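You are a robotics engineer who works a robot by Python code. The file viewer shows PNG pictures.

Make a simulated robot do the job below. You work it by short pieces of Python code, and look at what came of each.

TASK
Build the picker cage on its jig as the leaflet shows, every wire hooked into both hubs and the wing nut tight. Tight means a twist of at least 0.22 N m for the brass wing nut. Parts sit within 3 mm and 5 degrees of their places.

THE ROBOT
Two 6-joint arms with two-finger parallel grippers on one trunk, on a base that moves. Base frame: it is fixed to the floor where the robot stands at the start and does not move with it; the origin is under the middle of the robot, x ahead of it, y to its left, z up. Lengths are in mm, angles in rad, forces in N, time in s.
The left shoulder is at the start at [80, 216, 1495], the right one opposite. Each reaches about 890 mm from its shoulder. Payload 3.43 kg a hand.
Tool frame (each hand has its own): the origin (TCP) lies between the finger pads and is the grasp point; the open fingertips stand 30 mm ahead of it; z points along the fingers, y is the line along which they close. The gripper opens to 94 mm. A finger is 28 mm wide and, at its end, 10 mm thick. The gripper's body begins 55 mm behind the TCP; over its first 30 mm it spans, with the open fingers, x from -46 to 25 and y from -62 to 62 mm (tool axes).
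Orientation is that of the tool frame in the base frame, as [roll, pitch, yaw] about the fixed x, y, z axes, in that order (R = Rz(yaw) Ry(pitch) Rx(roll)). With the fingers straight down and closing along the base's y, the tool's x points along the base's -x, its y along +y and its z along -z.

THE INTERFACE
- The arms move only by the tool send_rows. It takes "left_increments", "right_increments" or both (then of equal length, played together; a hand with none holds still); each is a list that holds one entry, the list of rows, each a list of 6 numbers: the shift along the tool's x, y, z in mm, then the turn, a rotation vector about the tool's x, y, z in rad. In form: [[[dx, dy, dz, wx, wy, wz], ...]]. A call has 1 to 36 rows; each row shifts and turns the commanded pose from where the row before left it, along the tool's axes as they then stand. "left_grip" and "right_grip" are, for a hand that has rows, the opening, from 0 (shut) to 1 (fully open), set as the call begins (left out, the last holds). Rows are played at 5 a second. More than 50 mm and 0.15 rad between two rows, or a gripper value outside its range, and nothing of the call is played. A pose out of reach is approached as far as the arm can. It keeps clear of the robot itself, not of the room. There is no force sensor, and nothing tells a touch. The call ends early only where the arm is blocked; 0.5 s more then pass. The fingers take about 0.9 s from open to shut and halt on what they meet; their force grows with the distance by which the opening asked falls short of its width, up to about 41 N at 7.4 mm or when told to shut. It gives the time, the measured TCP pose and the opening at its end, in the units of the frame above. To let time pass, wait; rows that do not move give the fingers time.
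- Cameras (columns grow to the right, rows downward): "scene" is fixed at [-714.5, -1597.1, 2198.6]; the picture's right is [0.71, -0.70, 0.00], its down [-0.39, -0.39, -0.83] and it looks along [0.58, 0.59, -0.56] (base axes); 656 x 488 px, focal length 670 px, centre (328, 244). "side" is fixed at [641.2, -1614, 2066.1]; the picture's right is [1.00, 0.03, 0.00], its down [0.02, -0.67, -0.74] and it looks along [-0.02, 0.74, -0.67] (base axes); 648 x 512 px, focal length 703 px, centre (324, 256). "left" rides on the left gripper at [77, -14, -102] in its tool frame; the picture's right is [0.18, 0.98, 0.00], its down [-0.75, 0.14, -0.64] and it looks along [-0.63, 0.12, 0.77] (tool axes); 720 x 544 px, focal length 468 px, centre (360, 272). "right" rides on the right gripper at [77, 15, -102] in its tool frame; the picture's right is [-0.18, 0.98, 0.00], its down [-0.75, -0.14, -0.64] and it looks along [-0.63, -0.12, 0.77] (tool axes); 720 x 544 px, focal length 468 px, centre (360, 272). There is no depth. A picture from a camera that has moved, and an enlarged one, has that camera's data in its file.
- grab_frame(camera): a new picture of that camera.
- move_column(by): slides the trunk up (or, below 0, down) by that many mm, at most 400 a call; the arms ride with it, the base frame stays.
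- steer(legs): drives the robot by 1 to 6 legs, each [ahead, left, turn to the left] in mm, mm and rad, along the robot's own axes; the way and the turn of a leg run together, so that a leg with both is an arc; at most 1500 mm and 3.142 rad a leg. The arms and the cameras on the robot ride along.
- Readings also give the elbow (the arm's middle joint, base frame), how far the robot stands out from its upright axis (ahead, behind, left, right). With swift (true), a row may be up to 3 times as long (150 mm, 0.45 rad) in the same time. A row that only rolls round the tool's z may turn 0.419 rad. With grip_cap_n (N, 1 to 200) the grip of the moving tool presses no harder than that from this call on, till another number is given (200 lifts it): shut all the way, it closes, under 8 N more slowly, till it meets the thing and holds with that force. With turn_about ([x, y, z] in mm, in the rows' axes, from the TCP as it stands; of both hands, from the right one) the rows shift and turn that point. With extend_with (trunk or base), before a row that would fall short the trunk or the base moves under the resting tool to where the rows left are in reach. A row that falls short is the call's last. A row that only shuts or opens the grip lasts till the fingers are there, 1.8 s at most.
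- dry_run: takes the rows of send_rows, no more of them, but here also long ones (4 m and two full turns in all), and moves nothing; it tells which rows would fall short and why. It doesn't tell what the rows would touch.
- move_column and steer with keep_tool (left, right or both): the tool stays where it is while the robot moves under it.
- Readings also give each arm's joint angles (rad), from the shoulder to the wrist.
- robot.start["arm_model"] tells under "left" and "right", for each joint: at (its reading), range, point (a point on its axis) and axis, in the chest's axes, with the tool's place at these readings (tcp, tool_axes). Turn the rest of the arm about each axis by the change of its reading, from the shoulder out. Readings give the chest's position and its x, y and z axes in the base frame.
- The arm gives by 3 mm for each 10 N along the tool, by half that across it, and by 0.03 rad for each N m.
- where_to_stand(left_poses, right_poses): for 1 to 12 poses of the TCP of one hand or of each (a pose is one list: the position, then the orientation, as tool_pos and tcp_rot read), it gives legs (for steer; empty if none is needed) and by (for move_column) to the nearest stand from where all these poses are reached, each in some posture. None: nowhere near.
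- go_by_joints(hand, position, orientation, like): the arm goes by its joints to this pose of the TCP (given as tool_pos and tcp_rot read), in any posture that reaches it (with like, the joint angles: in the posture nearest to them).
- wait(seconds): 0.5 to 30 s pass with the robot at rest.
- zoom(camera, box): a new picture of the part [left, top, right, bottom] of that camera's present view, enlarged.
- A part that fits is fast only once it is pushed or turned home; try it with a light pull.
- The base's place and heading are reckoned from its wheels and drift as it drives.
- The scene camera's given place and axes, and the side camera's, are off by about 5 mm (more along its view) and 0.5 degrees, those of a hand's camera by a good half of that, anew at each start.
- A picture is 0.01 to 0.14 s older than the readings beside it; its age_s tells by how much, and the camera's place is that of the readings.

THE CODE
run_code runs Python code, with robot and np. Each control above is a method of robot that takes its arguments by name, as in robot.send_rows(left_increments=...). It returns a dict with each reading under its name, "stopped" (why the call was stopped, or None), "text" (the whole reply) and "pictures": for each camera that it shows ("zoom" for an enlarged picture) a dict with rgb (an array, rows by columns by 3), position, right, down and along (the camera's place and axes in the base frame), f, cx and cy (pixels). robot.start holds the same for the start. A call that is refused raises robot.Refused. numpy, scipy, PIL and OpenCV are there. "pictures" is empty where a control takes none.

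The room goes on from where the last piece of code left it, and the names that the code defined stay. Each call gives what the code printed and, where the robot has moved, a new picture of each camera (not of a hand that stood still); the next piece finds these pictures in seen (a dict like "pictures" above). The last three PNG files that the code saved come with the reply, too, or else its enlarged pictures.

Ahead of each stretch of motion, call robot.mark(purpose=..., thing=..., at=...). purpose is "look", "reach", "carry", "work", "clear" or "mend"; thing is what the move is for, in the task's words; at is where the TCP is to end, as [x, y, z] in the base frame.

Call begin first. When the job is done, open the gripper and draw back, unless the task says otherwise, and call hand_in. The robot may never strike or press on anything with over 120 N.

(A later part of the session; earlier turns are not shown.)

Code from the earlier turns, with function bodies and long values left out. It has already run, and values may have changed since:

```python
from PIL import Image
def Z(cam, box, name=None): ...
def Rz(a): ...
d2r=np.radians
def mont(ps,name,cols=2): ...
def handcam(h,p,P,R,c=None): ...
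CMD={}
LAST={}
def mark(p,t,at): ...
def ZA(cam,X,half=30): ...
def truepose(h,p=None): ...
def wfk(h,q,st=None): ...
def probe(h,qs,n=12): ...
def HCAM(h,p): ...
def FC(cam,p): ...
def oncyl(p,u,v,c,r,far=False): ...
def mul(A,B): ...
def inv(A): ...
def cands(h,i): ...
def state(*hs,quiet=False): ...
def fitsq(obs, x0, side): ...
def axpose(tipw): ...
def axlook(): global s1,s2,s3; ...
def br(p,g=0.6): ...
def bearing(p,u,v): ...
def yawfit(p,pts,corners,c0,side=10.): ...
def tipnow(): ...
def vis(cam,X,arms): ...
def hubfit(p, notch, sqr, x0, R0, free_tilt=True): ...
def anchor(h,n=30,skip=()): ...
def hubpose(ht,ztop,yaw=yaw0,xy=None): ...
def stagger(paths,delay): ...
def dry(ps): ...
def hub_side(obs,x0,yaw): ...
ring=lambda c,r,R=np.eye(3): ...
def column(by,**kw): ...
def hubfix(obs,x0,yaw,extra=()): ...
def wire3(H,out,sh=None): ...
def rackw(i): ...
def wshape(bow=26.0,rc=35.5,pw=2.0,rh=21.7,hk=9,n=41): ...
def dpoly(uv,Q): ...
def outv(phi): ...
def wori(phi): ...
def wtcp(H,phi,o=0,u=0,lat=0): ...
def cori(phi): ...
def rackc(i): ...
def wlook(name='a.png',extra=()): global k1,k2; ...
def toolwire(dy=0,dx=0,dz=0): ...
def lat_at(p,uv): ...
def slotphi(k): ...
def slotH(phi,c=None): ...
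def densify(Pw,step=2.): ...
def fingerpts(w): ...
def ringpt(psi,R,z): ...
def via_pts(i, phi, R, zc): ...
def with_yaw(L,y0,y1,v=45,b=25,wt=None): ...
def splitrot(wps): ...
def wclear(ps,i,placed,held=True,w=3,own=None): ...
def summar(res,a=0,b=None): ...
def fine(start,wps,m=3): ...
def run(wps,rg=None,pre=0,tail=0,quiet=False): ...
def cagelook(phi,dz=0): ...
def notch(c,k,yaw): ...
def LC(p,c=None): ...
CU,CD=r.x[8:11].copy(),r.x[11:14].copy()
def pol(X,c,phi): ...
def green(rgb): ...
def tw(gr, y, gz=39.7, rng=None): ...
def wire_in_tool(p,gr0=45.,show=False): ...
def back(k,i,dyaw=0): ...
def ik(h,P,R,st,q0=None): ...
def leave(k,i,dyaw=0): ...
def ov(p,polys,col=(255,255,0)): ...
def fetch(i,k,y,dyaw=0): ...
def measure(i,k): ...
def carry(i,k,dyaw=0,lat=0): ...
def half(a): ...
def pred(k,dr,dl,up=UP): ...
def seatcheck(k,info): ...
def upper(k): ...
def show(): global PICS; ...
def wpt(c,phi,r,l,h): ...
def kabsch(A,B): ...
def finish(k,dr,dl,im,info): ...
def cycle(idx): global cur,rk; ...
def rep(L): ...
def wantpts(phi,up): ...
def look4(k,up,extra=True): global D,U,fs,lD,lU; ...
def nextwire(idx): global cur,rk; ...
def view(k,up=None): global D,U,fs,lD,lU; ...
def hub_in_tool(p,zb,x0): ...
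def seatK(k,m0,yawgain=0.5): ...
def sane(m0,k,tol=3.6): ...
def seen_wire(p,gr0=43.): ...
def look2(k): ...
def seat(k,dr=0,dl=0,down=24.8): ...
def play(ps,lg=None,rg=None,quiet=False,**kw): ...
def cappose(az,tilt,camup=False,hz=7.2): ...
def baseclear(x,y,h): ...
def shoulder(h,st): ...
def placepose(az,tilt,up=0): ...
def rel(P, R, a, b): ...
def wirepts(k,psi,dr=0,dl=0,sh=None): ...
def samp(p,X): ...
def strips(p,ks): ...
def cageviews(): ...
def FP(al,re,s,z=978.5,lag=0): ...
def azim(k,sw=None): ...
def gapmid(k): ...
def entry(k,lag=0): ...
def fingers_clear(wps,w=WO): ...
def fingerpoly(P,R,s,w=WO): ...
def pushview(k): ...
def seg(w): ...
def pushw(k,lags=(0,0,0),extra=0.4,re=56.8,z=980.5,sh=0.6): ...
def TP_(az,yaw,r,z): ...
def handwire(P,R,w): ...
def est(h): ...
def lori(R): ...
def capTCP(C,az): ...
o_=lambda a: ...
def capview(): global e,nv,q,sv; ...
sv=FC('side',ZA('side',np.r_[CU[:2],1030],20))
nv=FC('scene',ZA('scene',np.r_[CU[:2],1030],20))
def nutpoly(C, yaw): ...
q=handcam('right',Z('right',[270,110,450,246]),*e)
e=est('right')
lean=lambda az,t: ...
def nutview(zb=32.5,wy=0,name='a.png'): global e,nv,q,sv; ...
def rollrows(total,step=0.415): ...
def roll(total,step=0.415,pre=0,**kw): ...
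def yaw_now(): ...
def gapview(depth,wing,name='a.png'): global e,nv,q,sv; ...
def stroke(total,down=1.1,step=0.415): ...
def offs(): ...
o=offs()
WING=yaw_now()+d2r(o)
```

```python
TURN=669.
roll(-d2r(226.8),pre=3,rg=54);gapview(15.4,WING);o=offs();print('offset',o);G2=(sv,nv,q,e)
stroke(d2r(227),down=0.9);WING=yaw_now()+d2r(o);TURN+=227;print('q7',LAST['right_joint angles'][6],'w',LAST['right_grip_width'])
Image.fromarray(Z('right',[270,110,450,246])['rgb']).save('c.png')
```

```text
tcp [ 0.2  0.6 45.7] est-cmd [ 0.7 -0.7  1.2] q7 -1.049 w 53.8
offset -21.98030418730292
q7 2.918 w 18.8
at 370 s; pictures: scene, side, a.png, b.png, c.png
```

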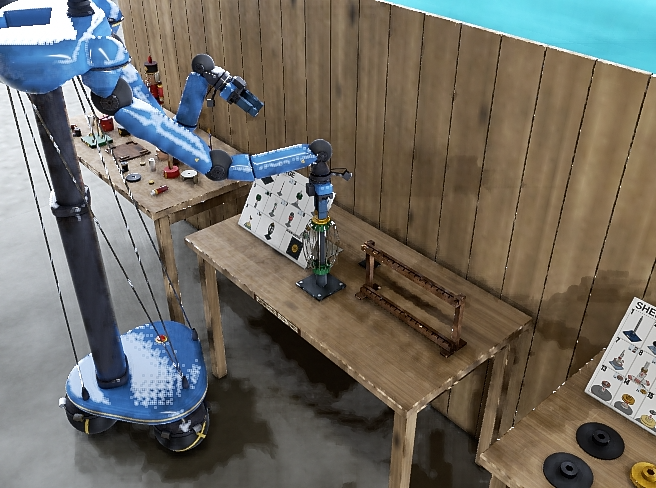

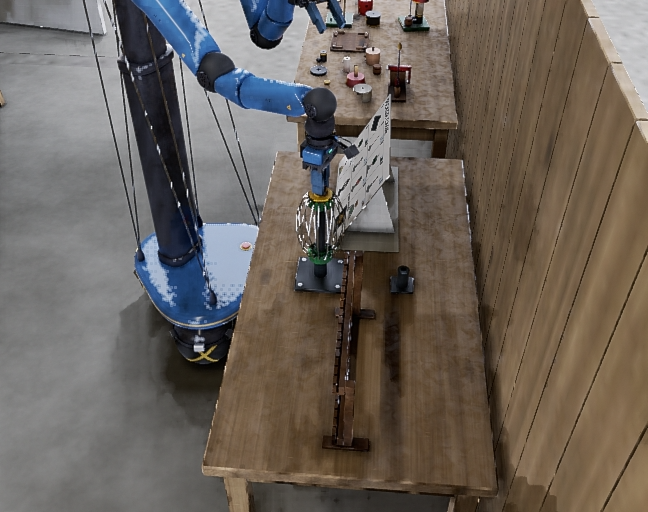

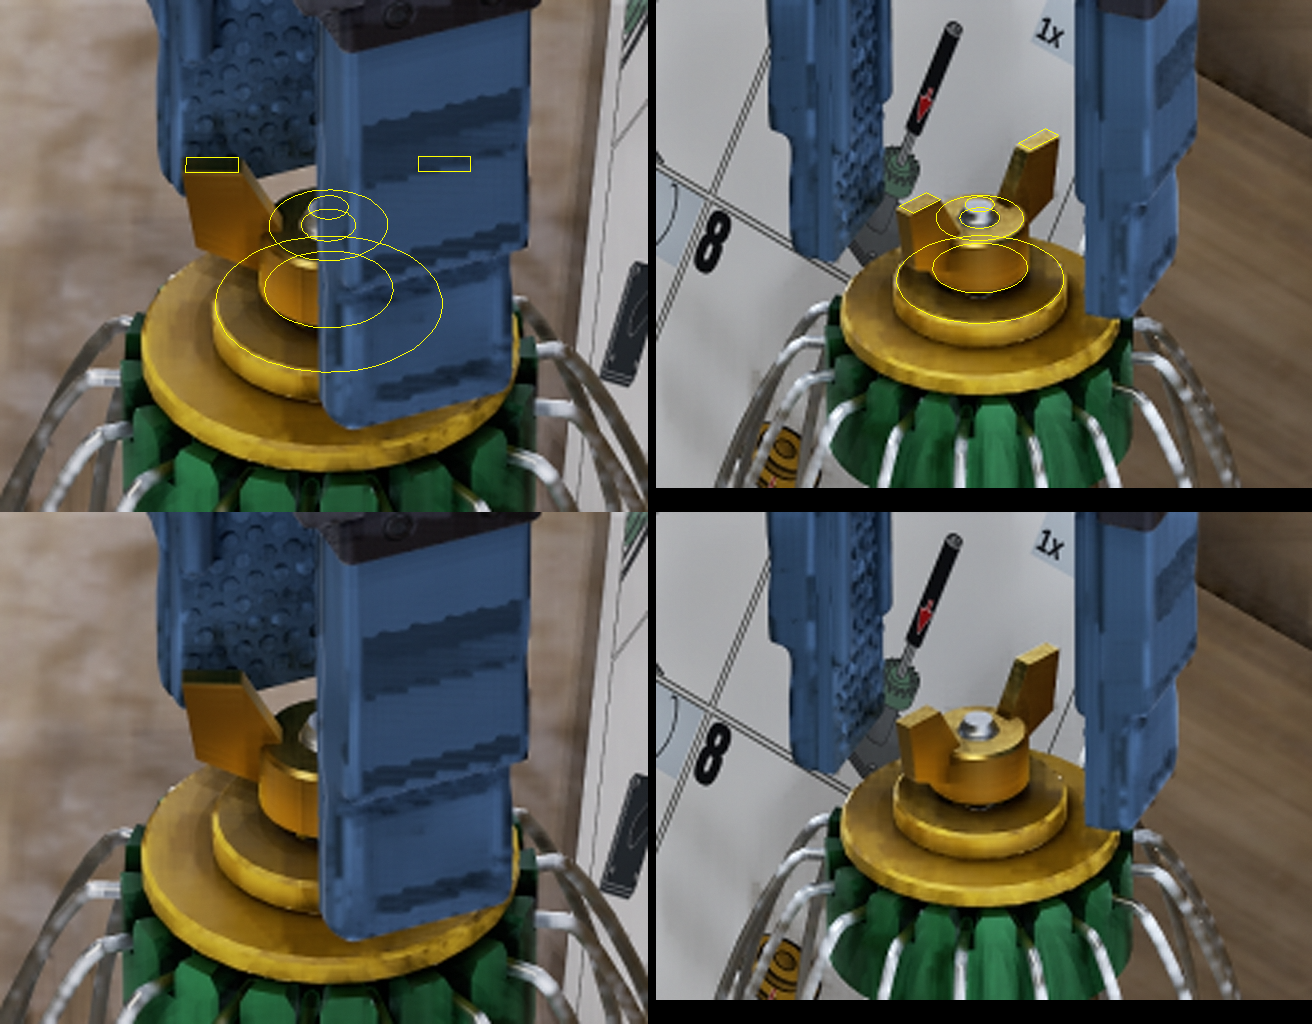

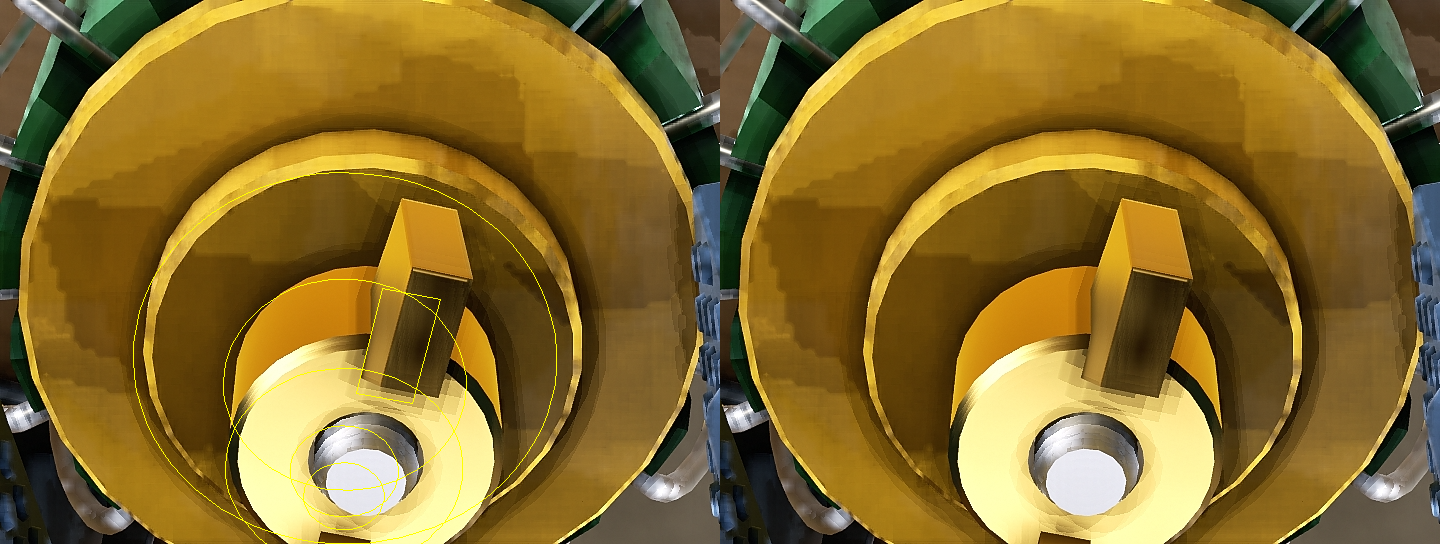

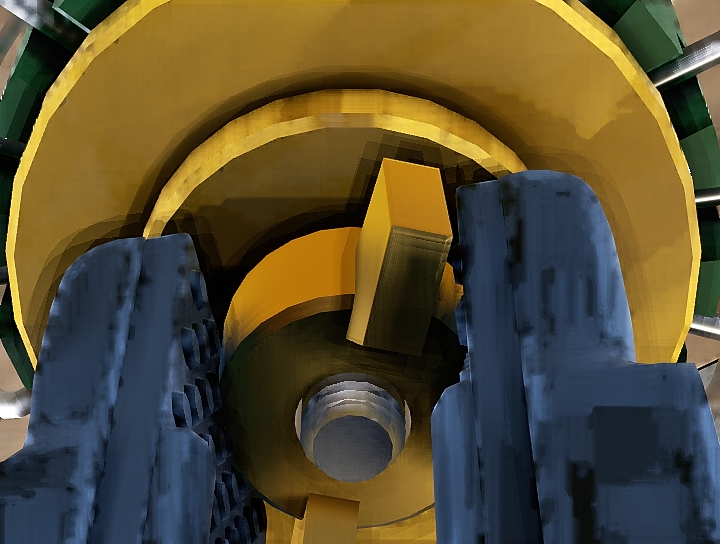

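```python
import inspect
print(TURN, WING, offs(), yaw_now())
print(CMD)
print({k:v for k,v in LAST.items() if k not in ('pictures','text')})
```

```text
896.0 -0.7895198130083909 -21.98030418730292 -0.4058911343500585
{'left': (array([ 612.,  105., 1325.]), array([[-0.344,  0.829,  0.441],
       [ 0.51 ,  0.559, -0.653],
       [-0.788, -0.   , -0.616]])), 'right': (array([ 600.546, -235.352, 1069.8  ]), array([[ 0.919, -0.395,  0.002],
       [-0.395, -0.919, -0.001],
       [ 0.003,  0.   , -1.   ]]))}
{'stopped': None, 'time': 369.6, 'left_tool_pos': [614.1, 107.4, 1326.7], 'left_tcp_rot': [-3.134, 0.909, 2.165], 'left_grip_width': 48.8, 'left_joint angles': [-0.414, 0.379, 0.0, 2.381, 0.066, -1.85, -0.026], 'left_elbow': [432.3, 361.5, 1170.5], 'right_tool_pos': [603.6, -234.8, 1072.0], 'right_tcp_rot': [3.14, -0.002, -0.405], 'right_grip_width': 18.8, 'right_joint angles': [0.138, 0.744, 0.0, 1.016, 0.0, -1.758, 2.918], 'right_elbow': [342.2, -47.3, 1254.2], 'trunk travel left (down, up)': [-826.0, 14.0], 'robot x, y, heading': [152.6, 340.0, -0.49], 'stands out': [771.0, 401.0, 382.0, 347.0], 'chest position': [153.8, 341.3, 1494.6], 'chest axes': [[0.8832, -0.4691, 0.0], [0.4691, 0.8832, -0.0001], [0.0001, 0.0, 1.0]], 'arm_model': {'left': {'at': [-0.3913, 0.76952, 0.0, 1.18194, 0.0, -1.95163, 0.3913], 'range': [[-1.8675, 1.8675], [-1.15192, 2.16421], [0.0, 0.0], [0.03491, 2.56563], [-2.86234, 2.86234], [-2.00713, 2.00713], [-3.00197, 3.00197]], 'point': [[79.6, 215.8, 102.1], [79.7, 215.8, 0.2], [149.6, 186.9, -77.9], [337.4, 109.4, -234.3], [437.3, 68.2, -230.9], [622.6, -8.3, -150.6], [622.7, -8.3, -220.6]], 'axis': [[-0.0002, 0.0001, 1.0], [-0.3814, -0.9244, 0.0], [0.0, 0.0, 0.0], [-0.3814, -0.9244, 0.0], [-0.8581, 0.3541, -0.3718], [-0.3814, -0.9244, 0.0],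 [-0.0002, 0.0001, 1.0]], 'slides': [False, False, False, False, False, False, False], 'tcp': [622.7, -8.3, -355.6], 'tool_axes': [[-1.0, 0.0, -0.0002], [0.0, 1.0, -0.0001], [0.0002, -0.0001, -1.0]]}, 'right': {'at': [0.81873, -0.0466, 0.0, 2.05914, 0.0, -2.00992, -0.81856], 'range': [[-1.8675, 1.8675], [-1.15192, 2.16421], [0.0, 0.0], [0.03491, 2.56563], [-2.86234, 2.86234], [-2.00713, 2.00713], [-3.00197, 3.00197]], 'point': [[79.6, -215.5, 102.1], [79.7, -215.5, 0.2], [76.2, -211.8, -108.4], [93.5, -230.2, -363.5], [167.0, -308.8, -353.5], [300.4, -451.4, -261.1], [300.5, -451.5, -331.1]], 'axis': [[0.0002, -0.0001, -1.0], [-0.7303, -0.6831, -0.0001], [0.0, 0.0, 0.0], [-0.7303, -0.6831, -0.0001], [0.6174, -0.6602, 0.4277], [-0.7303, -0.6831, -0.0001], [0.002, -0.0019, -1.0]], 'slides': [False, False, False, False, False, False, False], 'tcp': [300.8, -451.8, -466.1], 'tool_axes': [[-1.0, 0.0003, -0.002], [0.0003, 1.0, -0.0019], [0.002, -0.0019, -1.0]]}}, "left joints allow a turn about the tool's z of": [2.967, -2.967], "right joints allow a turn about the tool's z of": [0.0, -5.934], 'right hand out of reach, approached as far as the arm can': "row 16 (row 16: the arm would meet the robot's body; short by 40.0 mm and 0.035 rad)"}
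at 370 s; pictures: none, as the robot has not moved
```

```python
mark('work','wing nut',CMD['right'][0])
roll(-d2r(337),pre=3,rg=54)
print(offs(),LAST['right_joint angles'])
gapview(15.9,WING)
```

```text
1.0197704873892803 [0.138, 0.749, 0.0, 1.005, -0.002, -1.756, -2.964]
tcp [ 0.5  0.4 44.9] est-cmd [ 1.  -1.   1.3] q7 -2.964 w 53.8
at 374 s; pictures: scene, right, side, a.png, b.png
```

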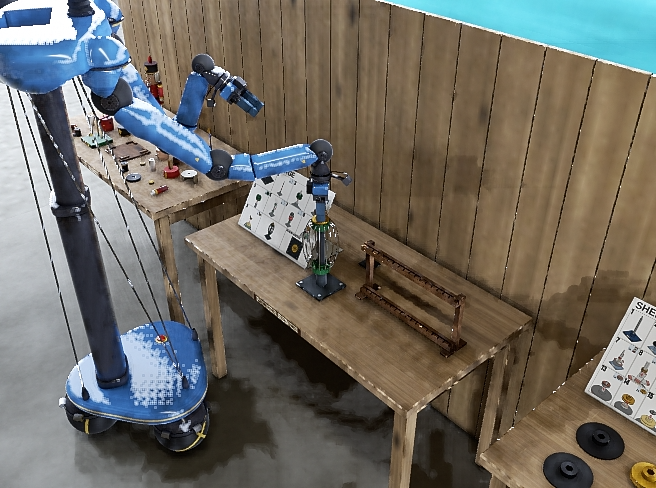

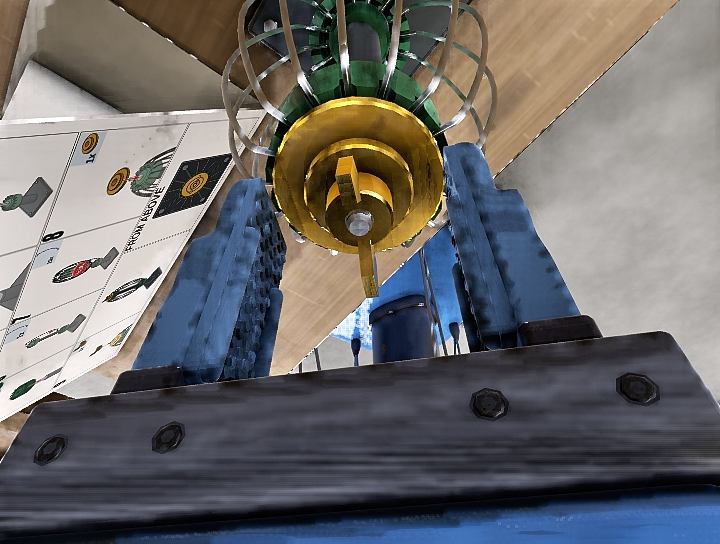

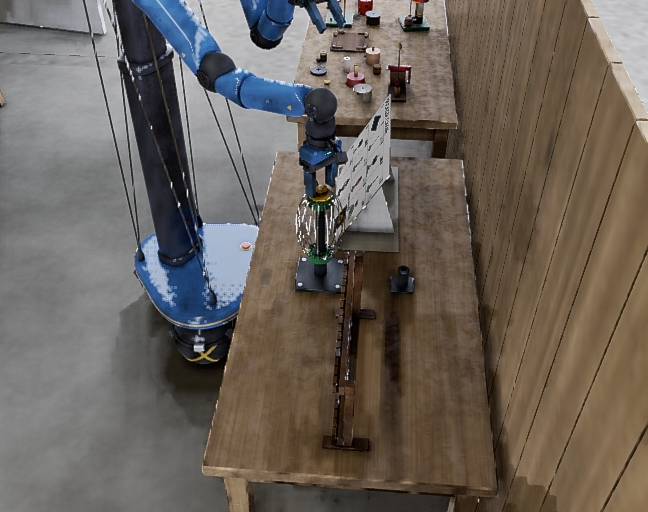

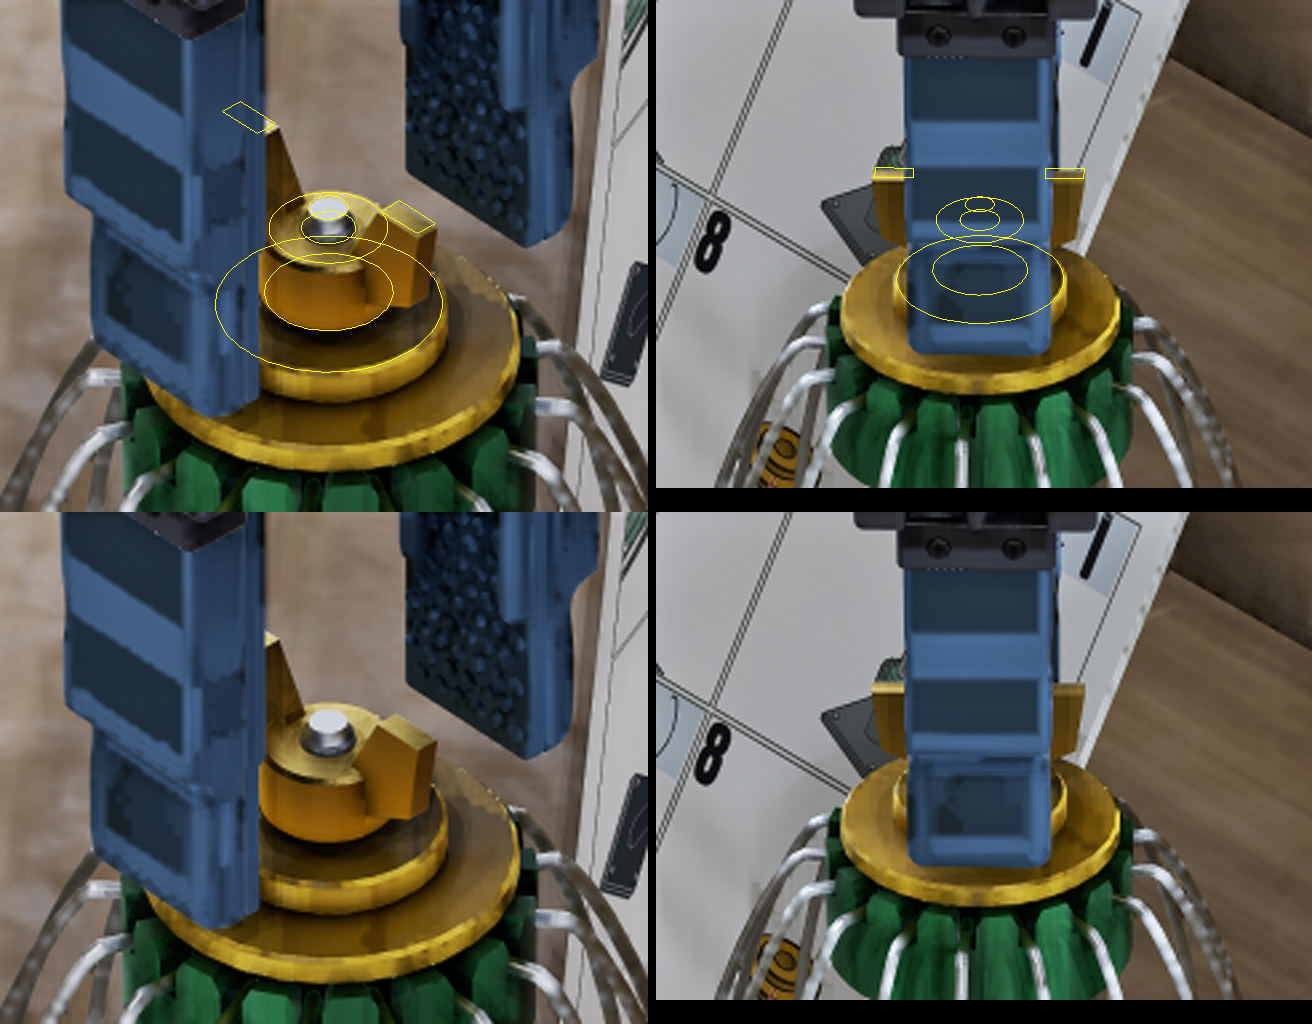

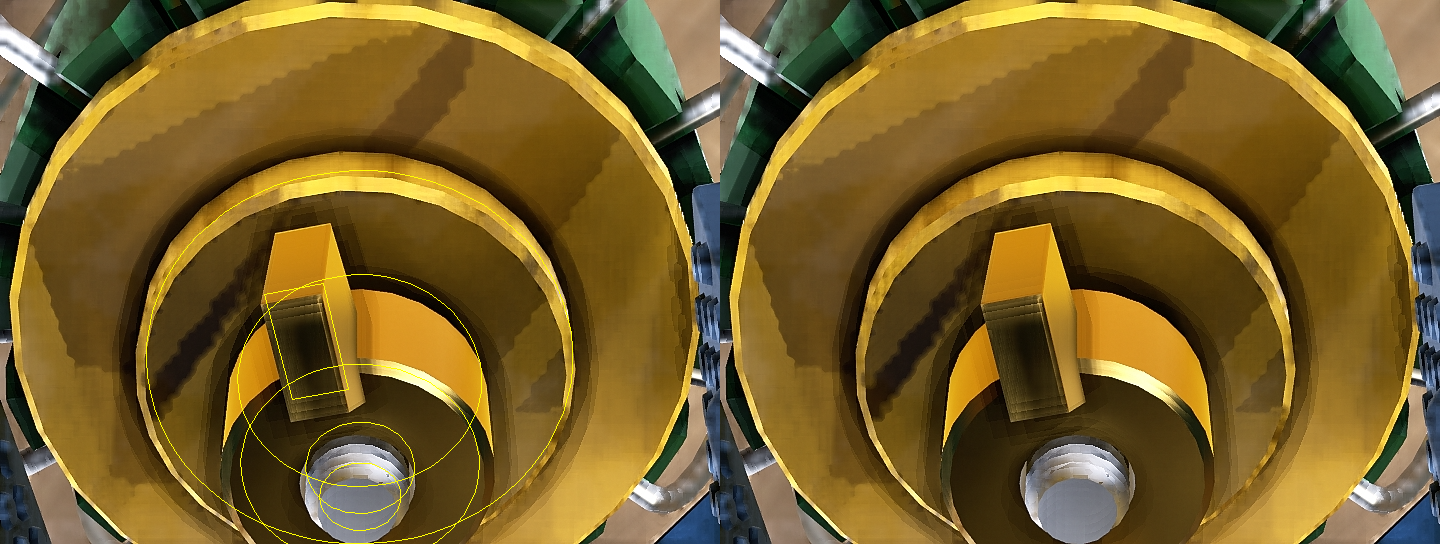

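```python
o=offs(); stroke(d2r(333),down=1.1); WING=yaw_now()+d2r(o); TURN+=333
print(TURN,offs(),LAST['right_joint angles'],LAST['right_grip_width'])
gapview(17.05,WING)
```

```text
1229.0 1.0197704873892803 [0.138, 0.745, 0.0, 1.007, -0.002, -1.752, 2.854] 20.0
tcp [-0.1  0.4 42.5] est-cmd [ 0.4 -0.9  0. ] q7 2.854 w 20.0
at 380 s; pictures: scene, right, side, a.png, b.png
```

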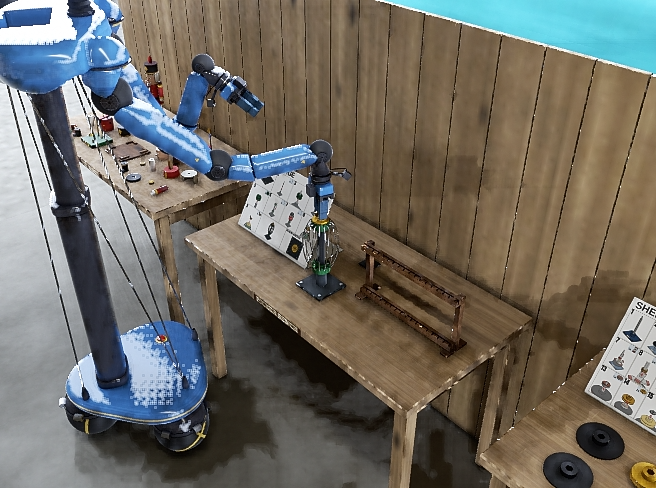

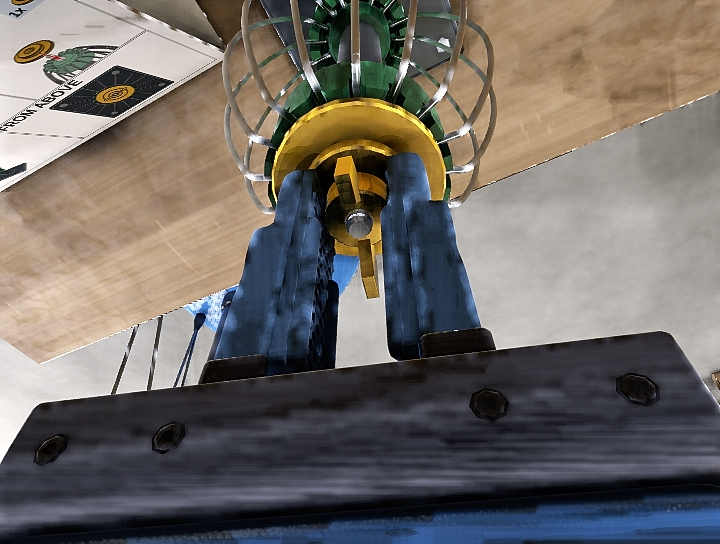

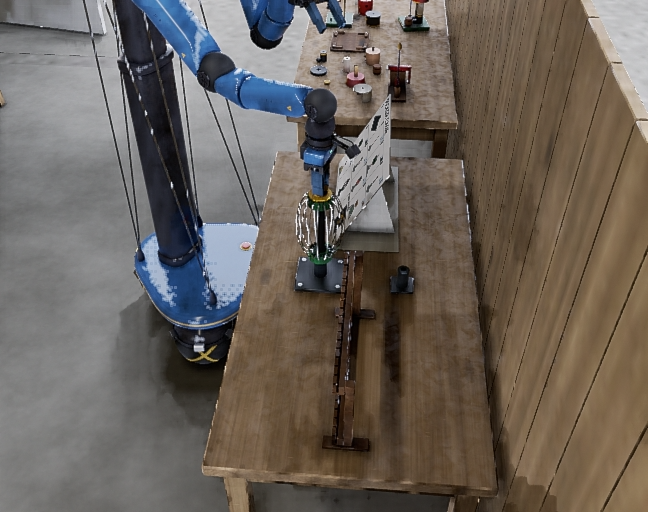

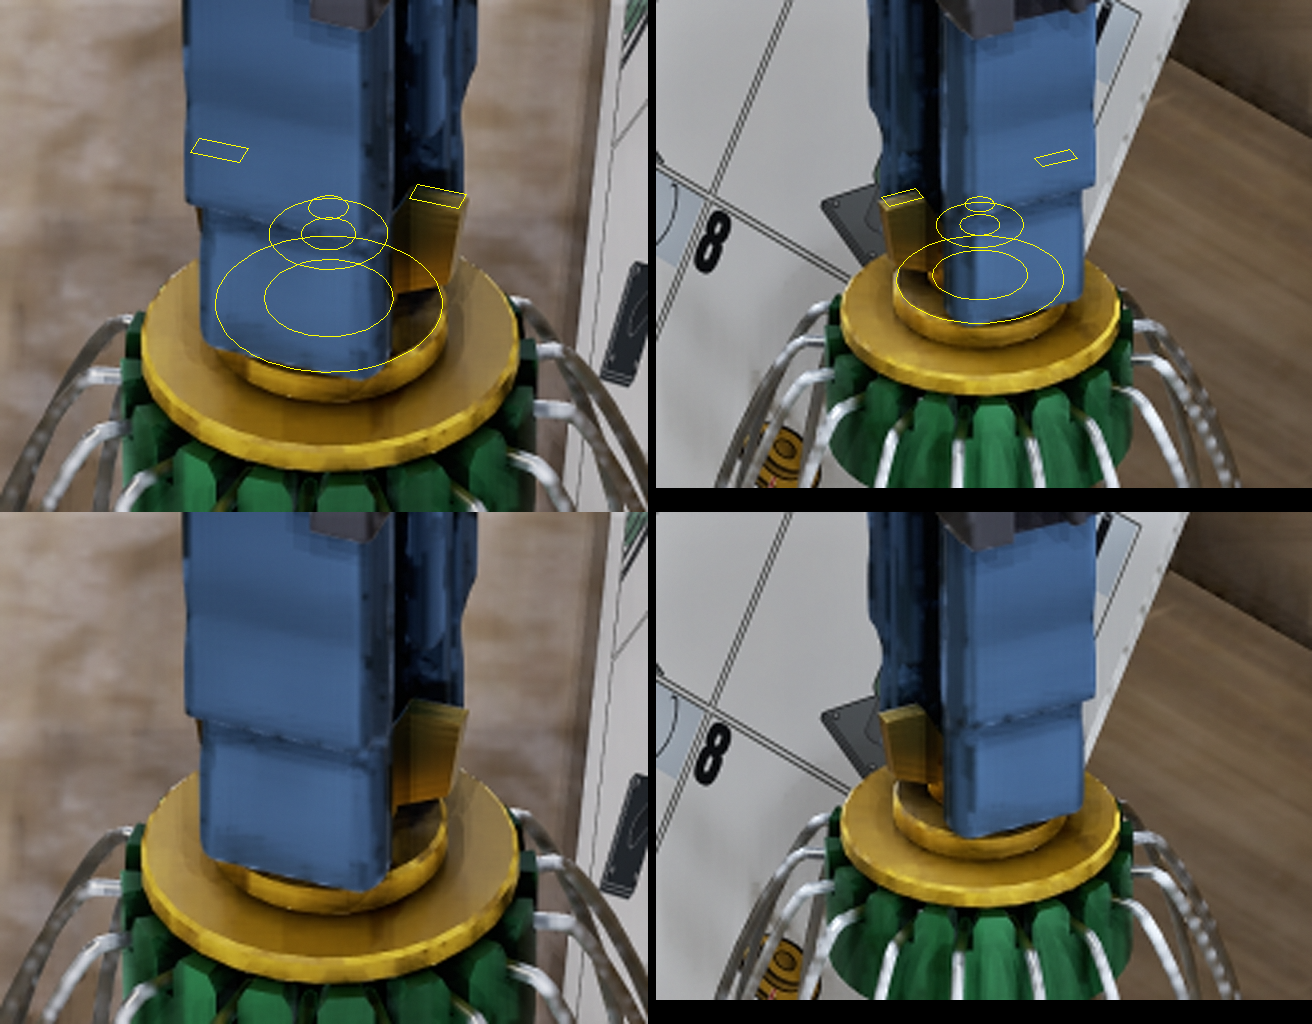

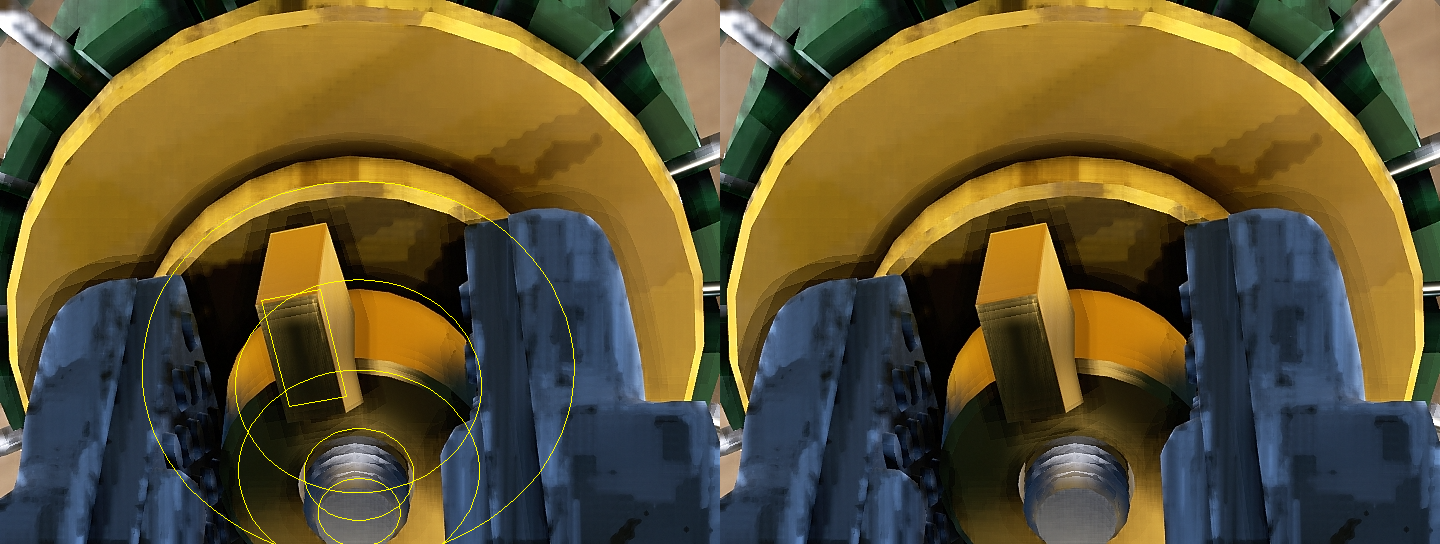

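```python
roll(-d2r(205),pre=3,rg=54)
print(offs(),LAST['right_joint angles'])
gapview(17.05,WING)
```

```text
-23.980288463966588 [0.138, 0.749, 0.0, 1.004, 0.002, -1.749, -0.735]
tcp [ 1.4  1.1 43.5] est-cmd [ 1.9 -0.3  1. ] q7 -0.735 w 54.2
at 384 s; pictures: scene, right, side, a.png, b.png
```

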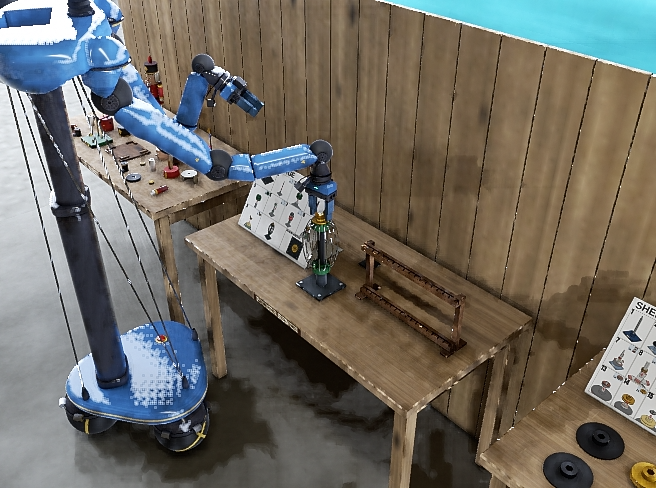

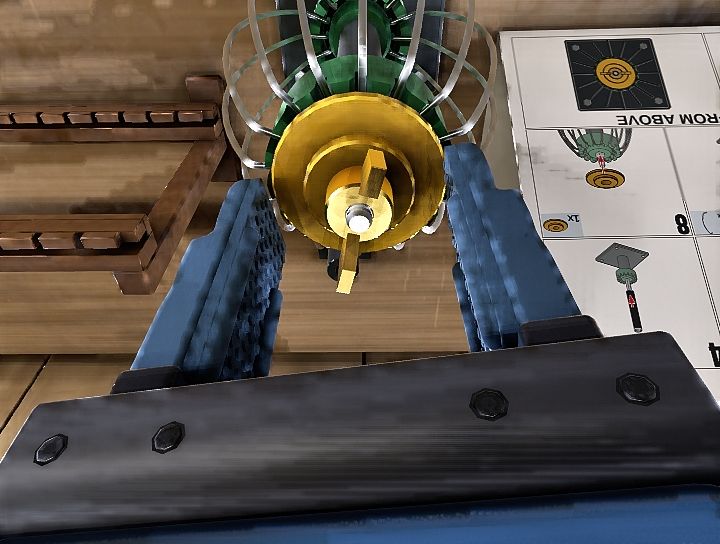

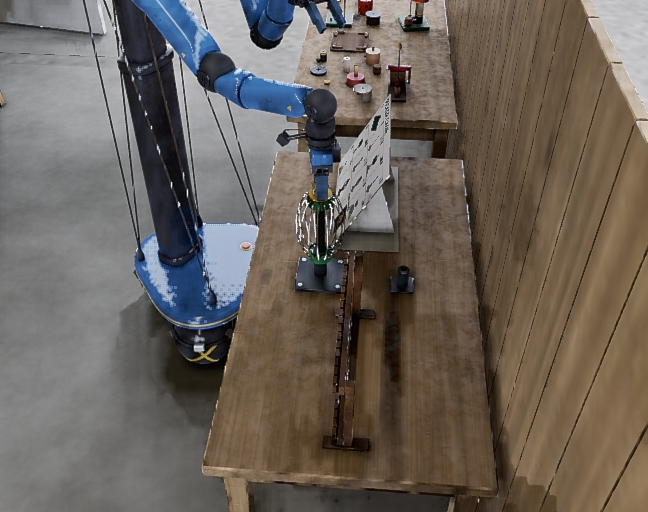

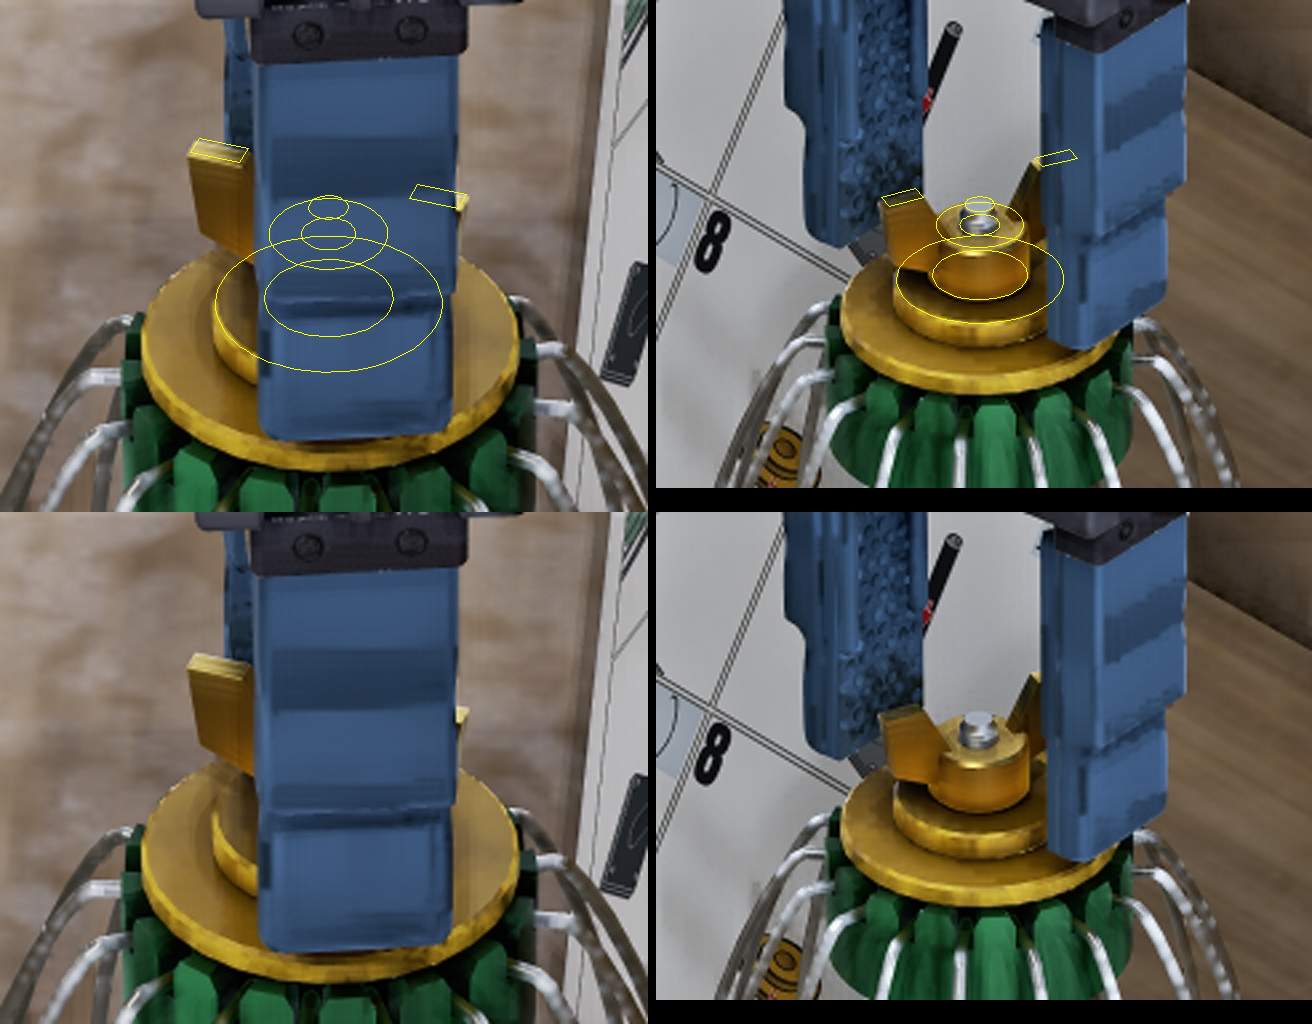

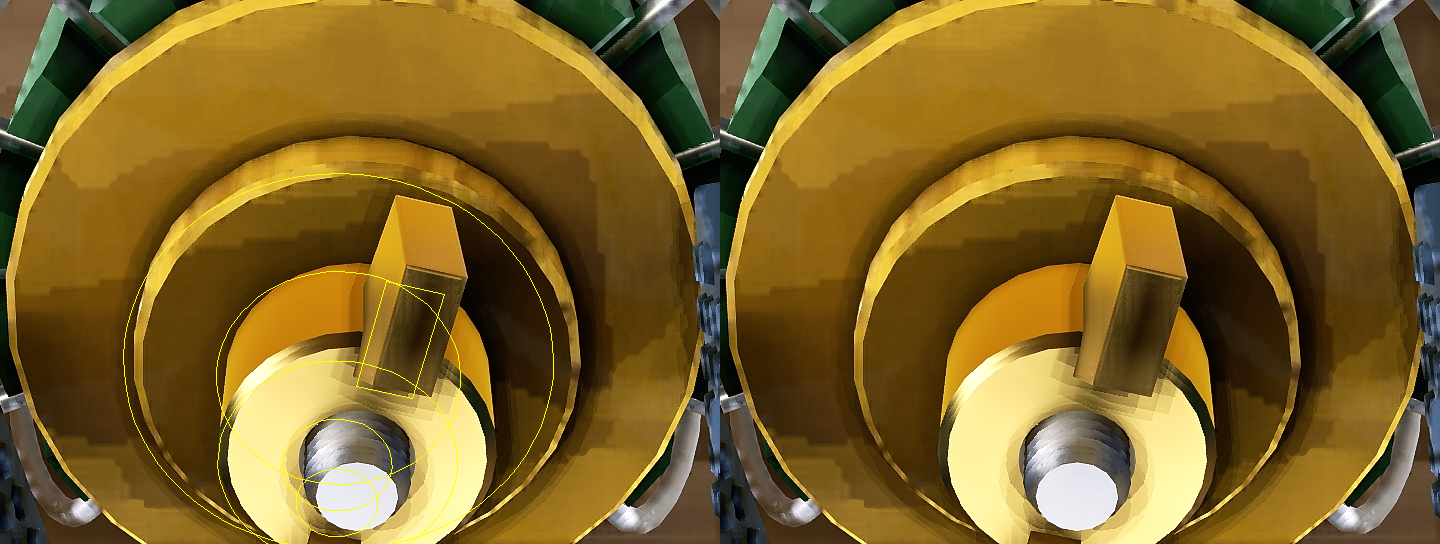

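```python
J0=LAST['right_joint angles'][6];ACC=0
WV=[]
def wcheck():
    p=Z('right',[300,120,430,218]);WV.append(p)
    print('acc',ACC,'j7',LAST['right_joint angles'][6],'j7 expected',round(J0+d2r(ACC),3),'yaw read-cmd',round((LAST['right_tcp_rot'][2]-yaw_now()+np.pi)%(2*np.pi)-np.pi,4),'w',LAST['right_grip_width'])
    mont([x['rgb'] if isinstance(x,dict) else x for x in WV[-4:]],'a.png',2)
wcheck()
o=offs(); stroke(d2r(120),down=0.5); WING=yaw_now()+d2r(o); TURN+=120;ACC+=120
wcheck()
```

```text
acc 0 j7 -0.735 j7 expected -0.735 yaw read-cmd 0.0073 w 54.2
acc 120 j7 1.367 j7 expected 1.359 yaw read-cmd 0.0035 w 18.7
at 389 s; pictures: scene, right, side, a.png
```

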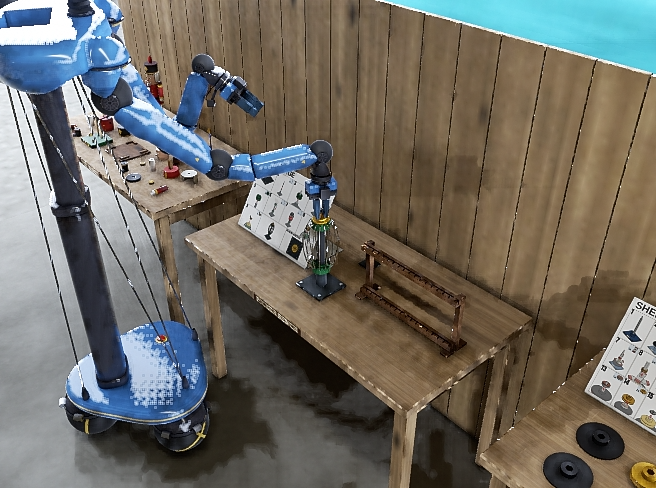

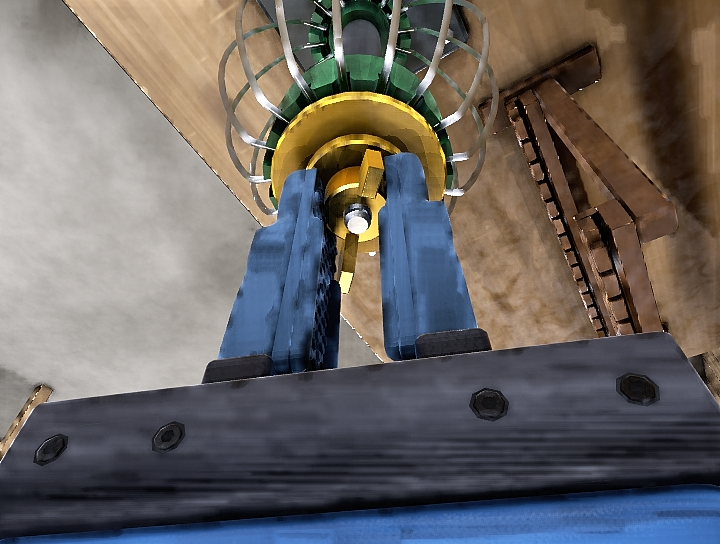

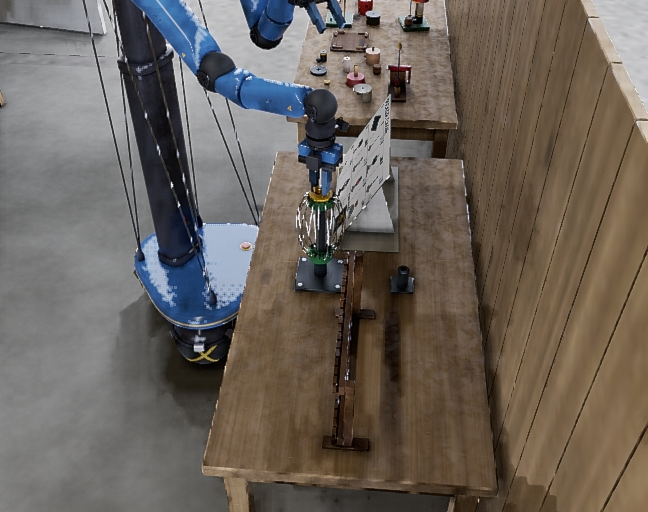

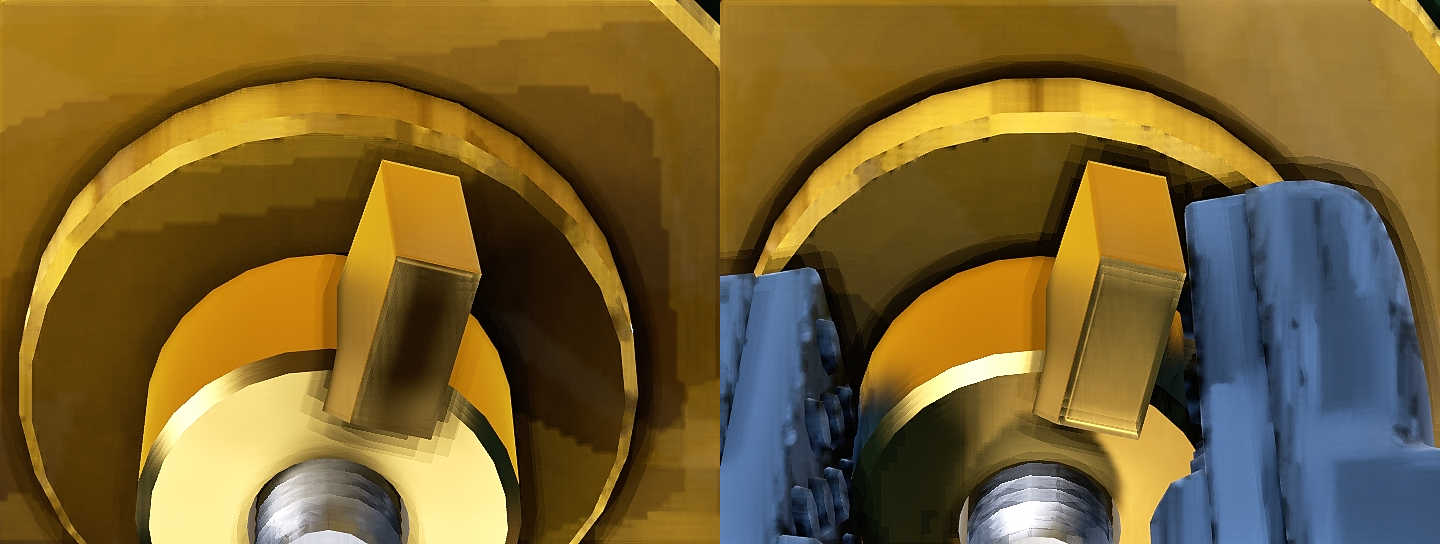

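```python
def inc(a,down=0.15,step=0.415,**kw):
    global WING,TURN,ACC
    o=offs();P,R=CMD['right'];old=CMD['right'];CMD['right']=(P+[0,0,-down],R);ps=rollrows(d2r(a),step);CMD['right']=old
    play({'right':ps},quiet=True,**kw);WING=yaw_now()+d2r(o);TURN+=a;ACC+=a;wcheck()
inc(45)
```

```text
acc 165 j7 2.154 j7 expected 2.145 yaw read-cmd 0.0009 w 18.7
at 390 s; pictures: scene, right, side, a.png
```

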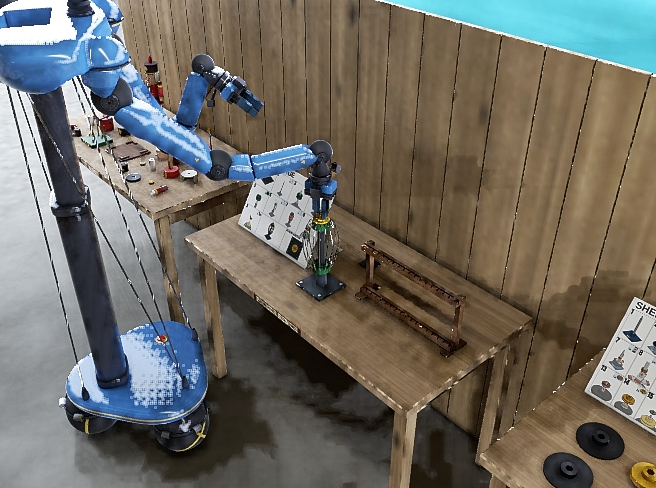

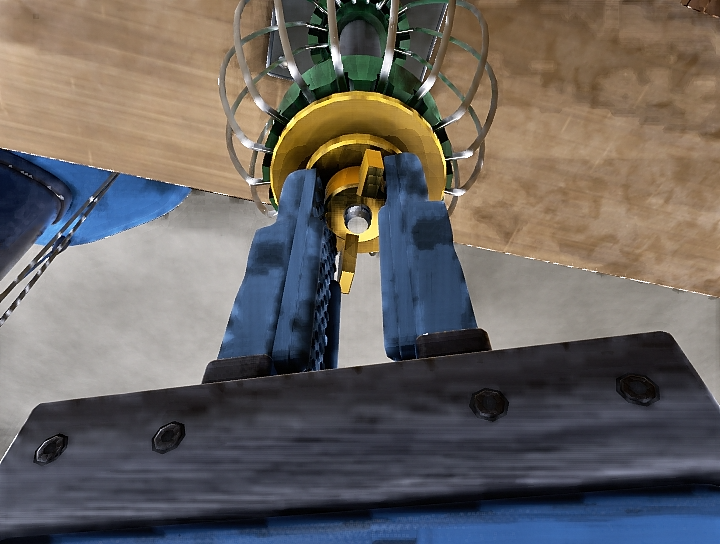

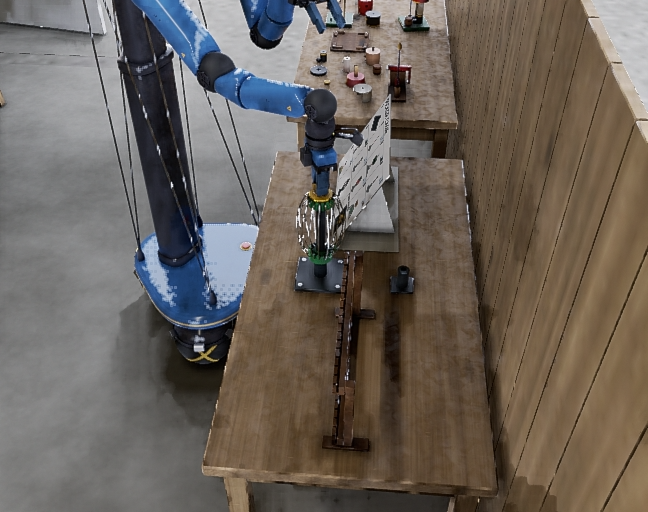

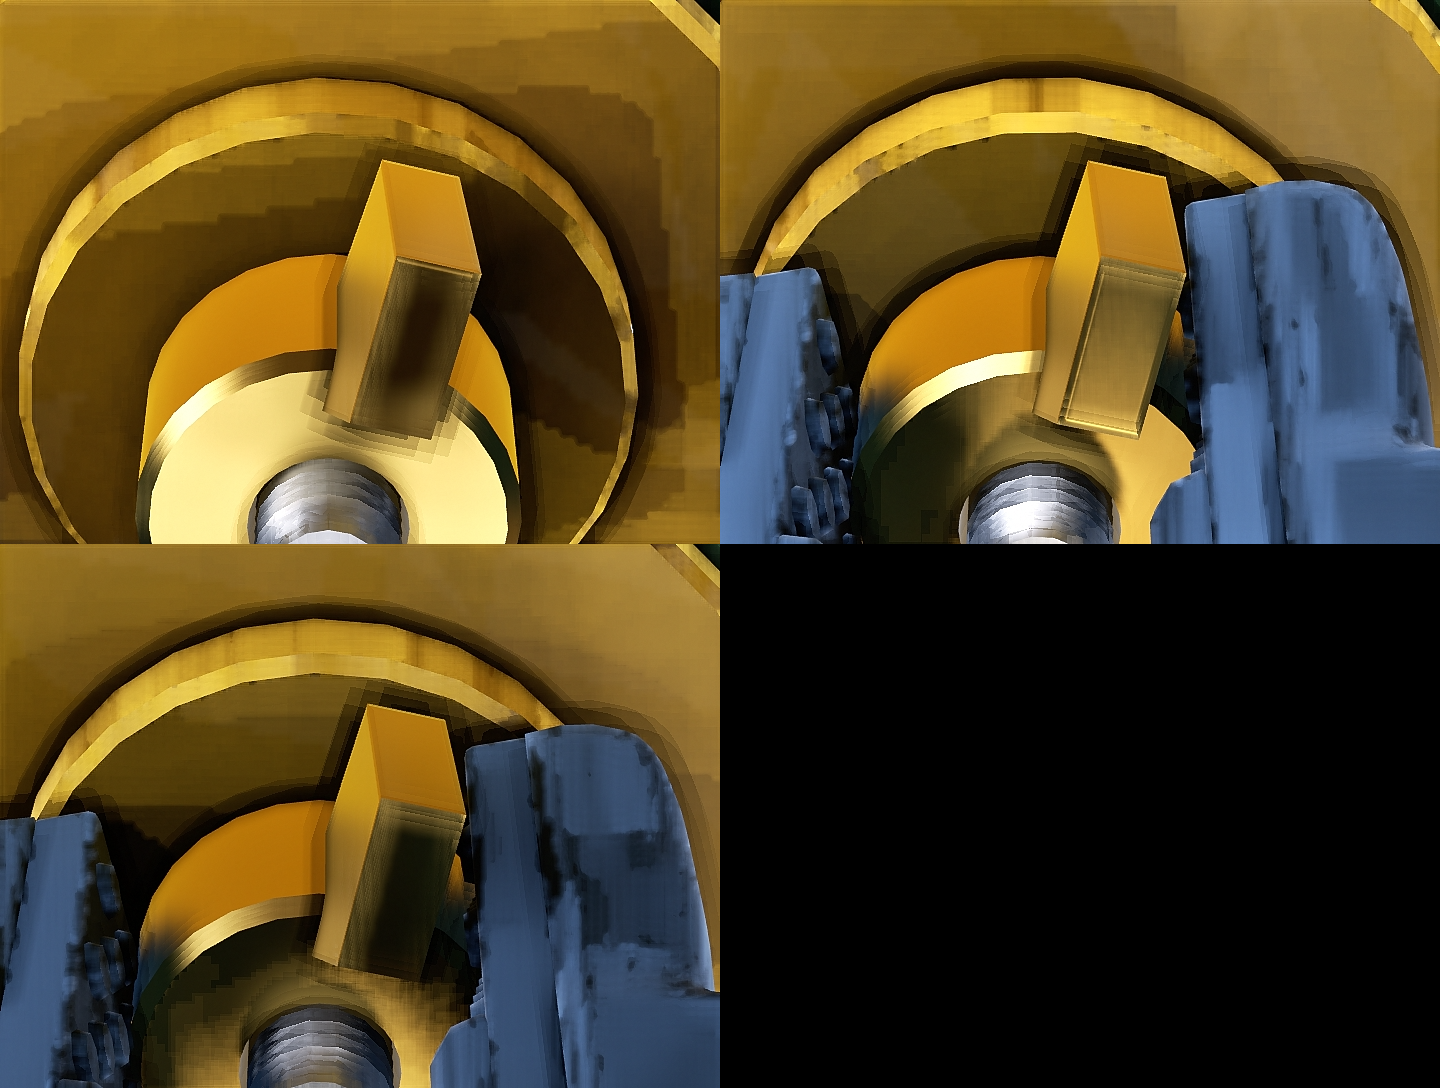

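```python
inc(45)
```

```text
acc 210 j7 2.937 j7 expected 2.93 yaw read-cmd 0.0033 w 18.7
at 391 s; pictures: scene, right, side, a.png
```

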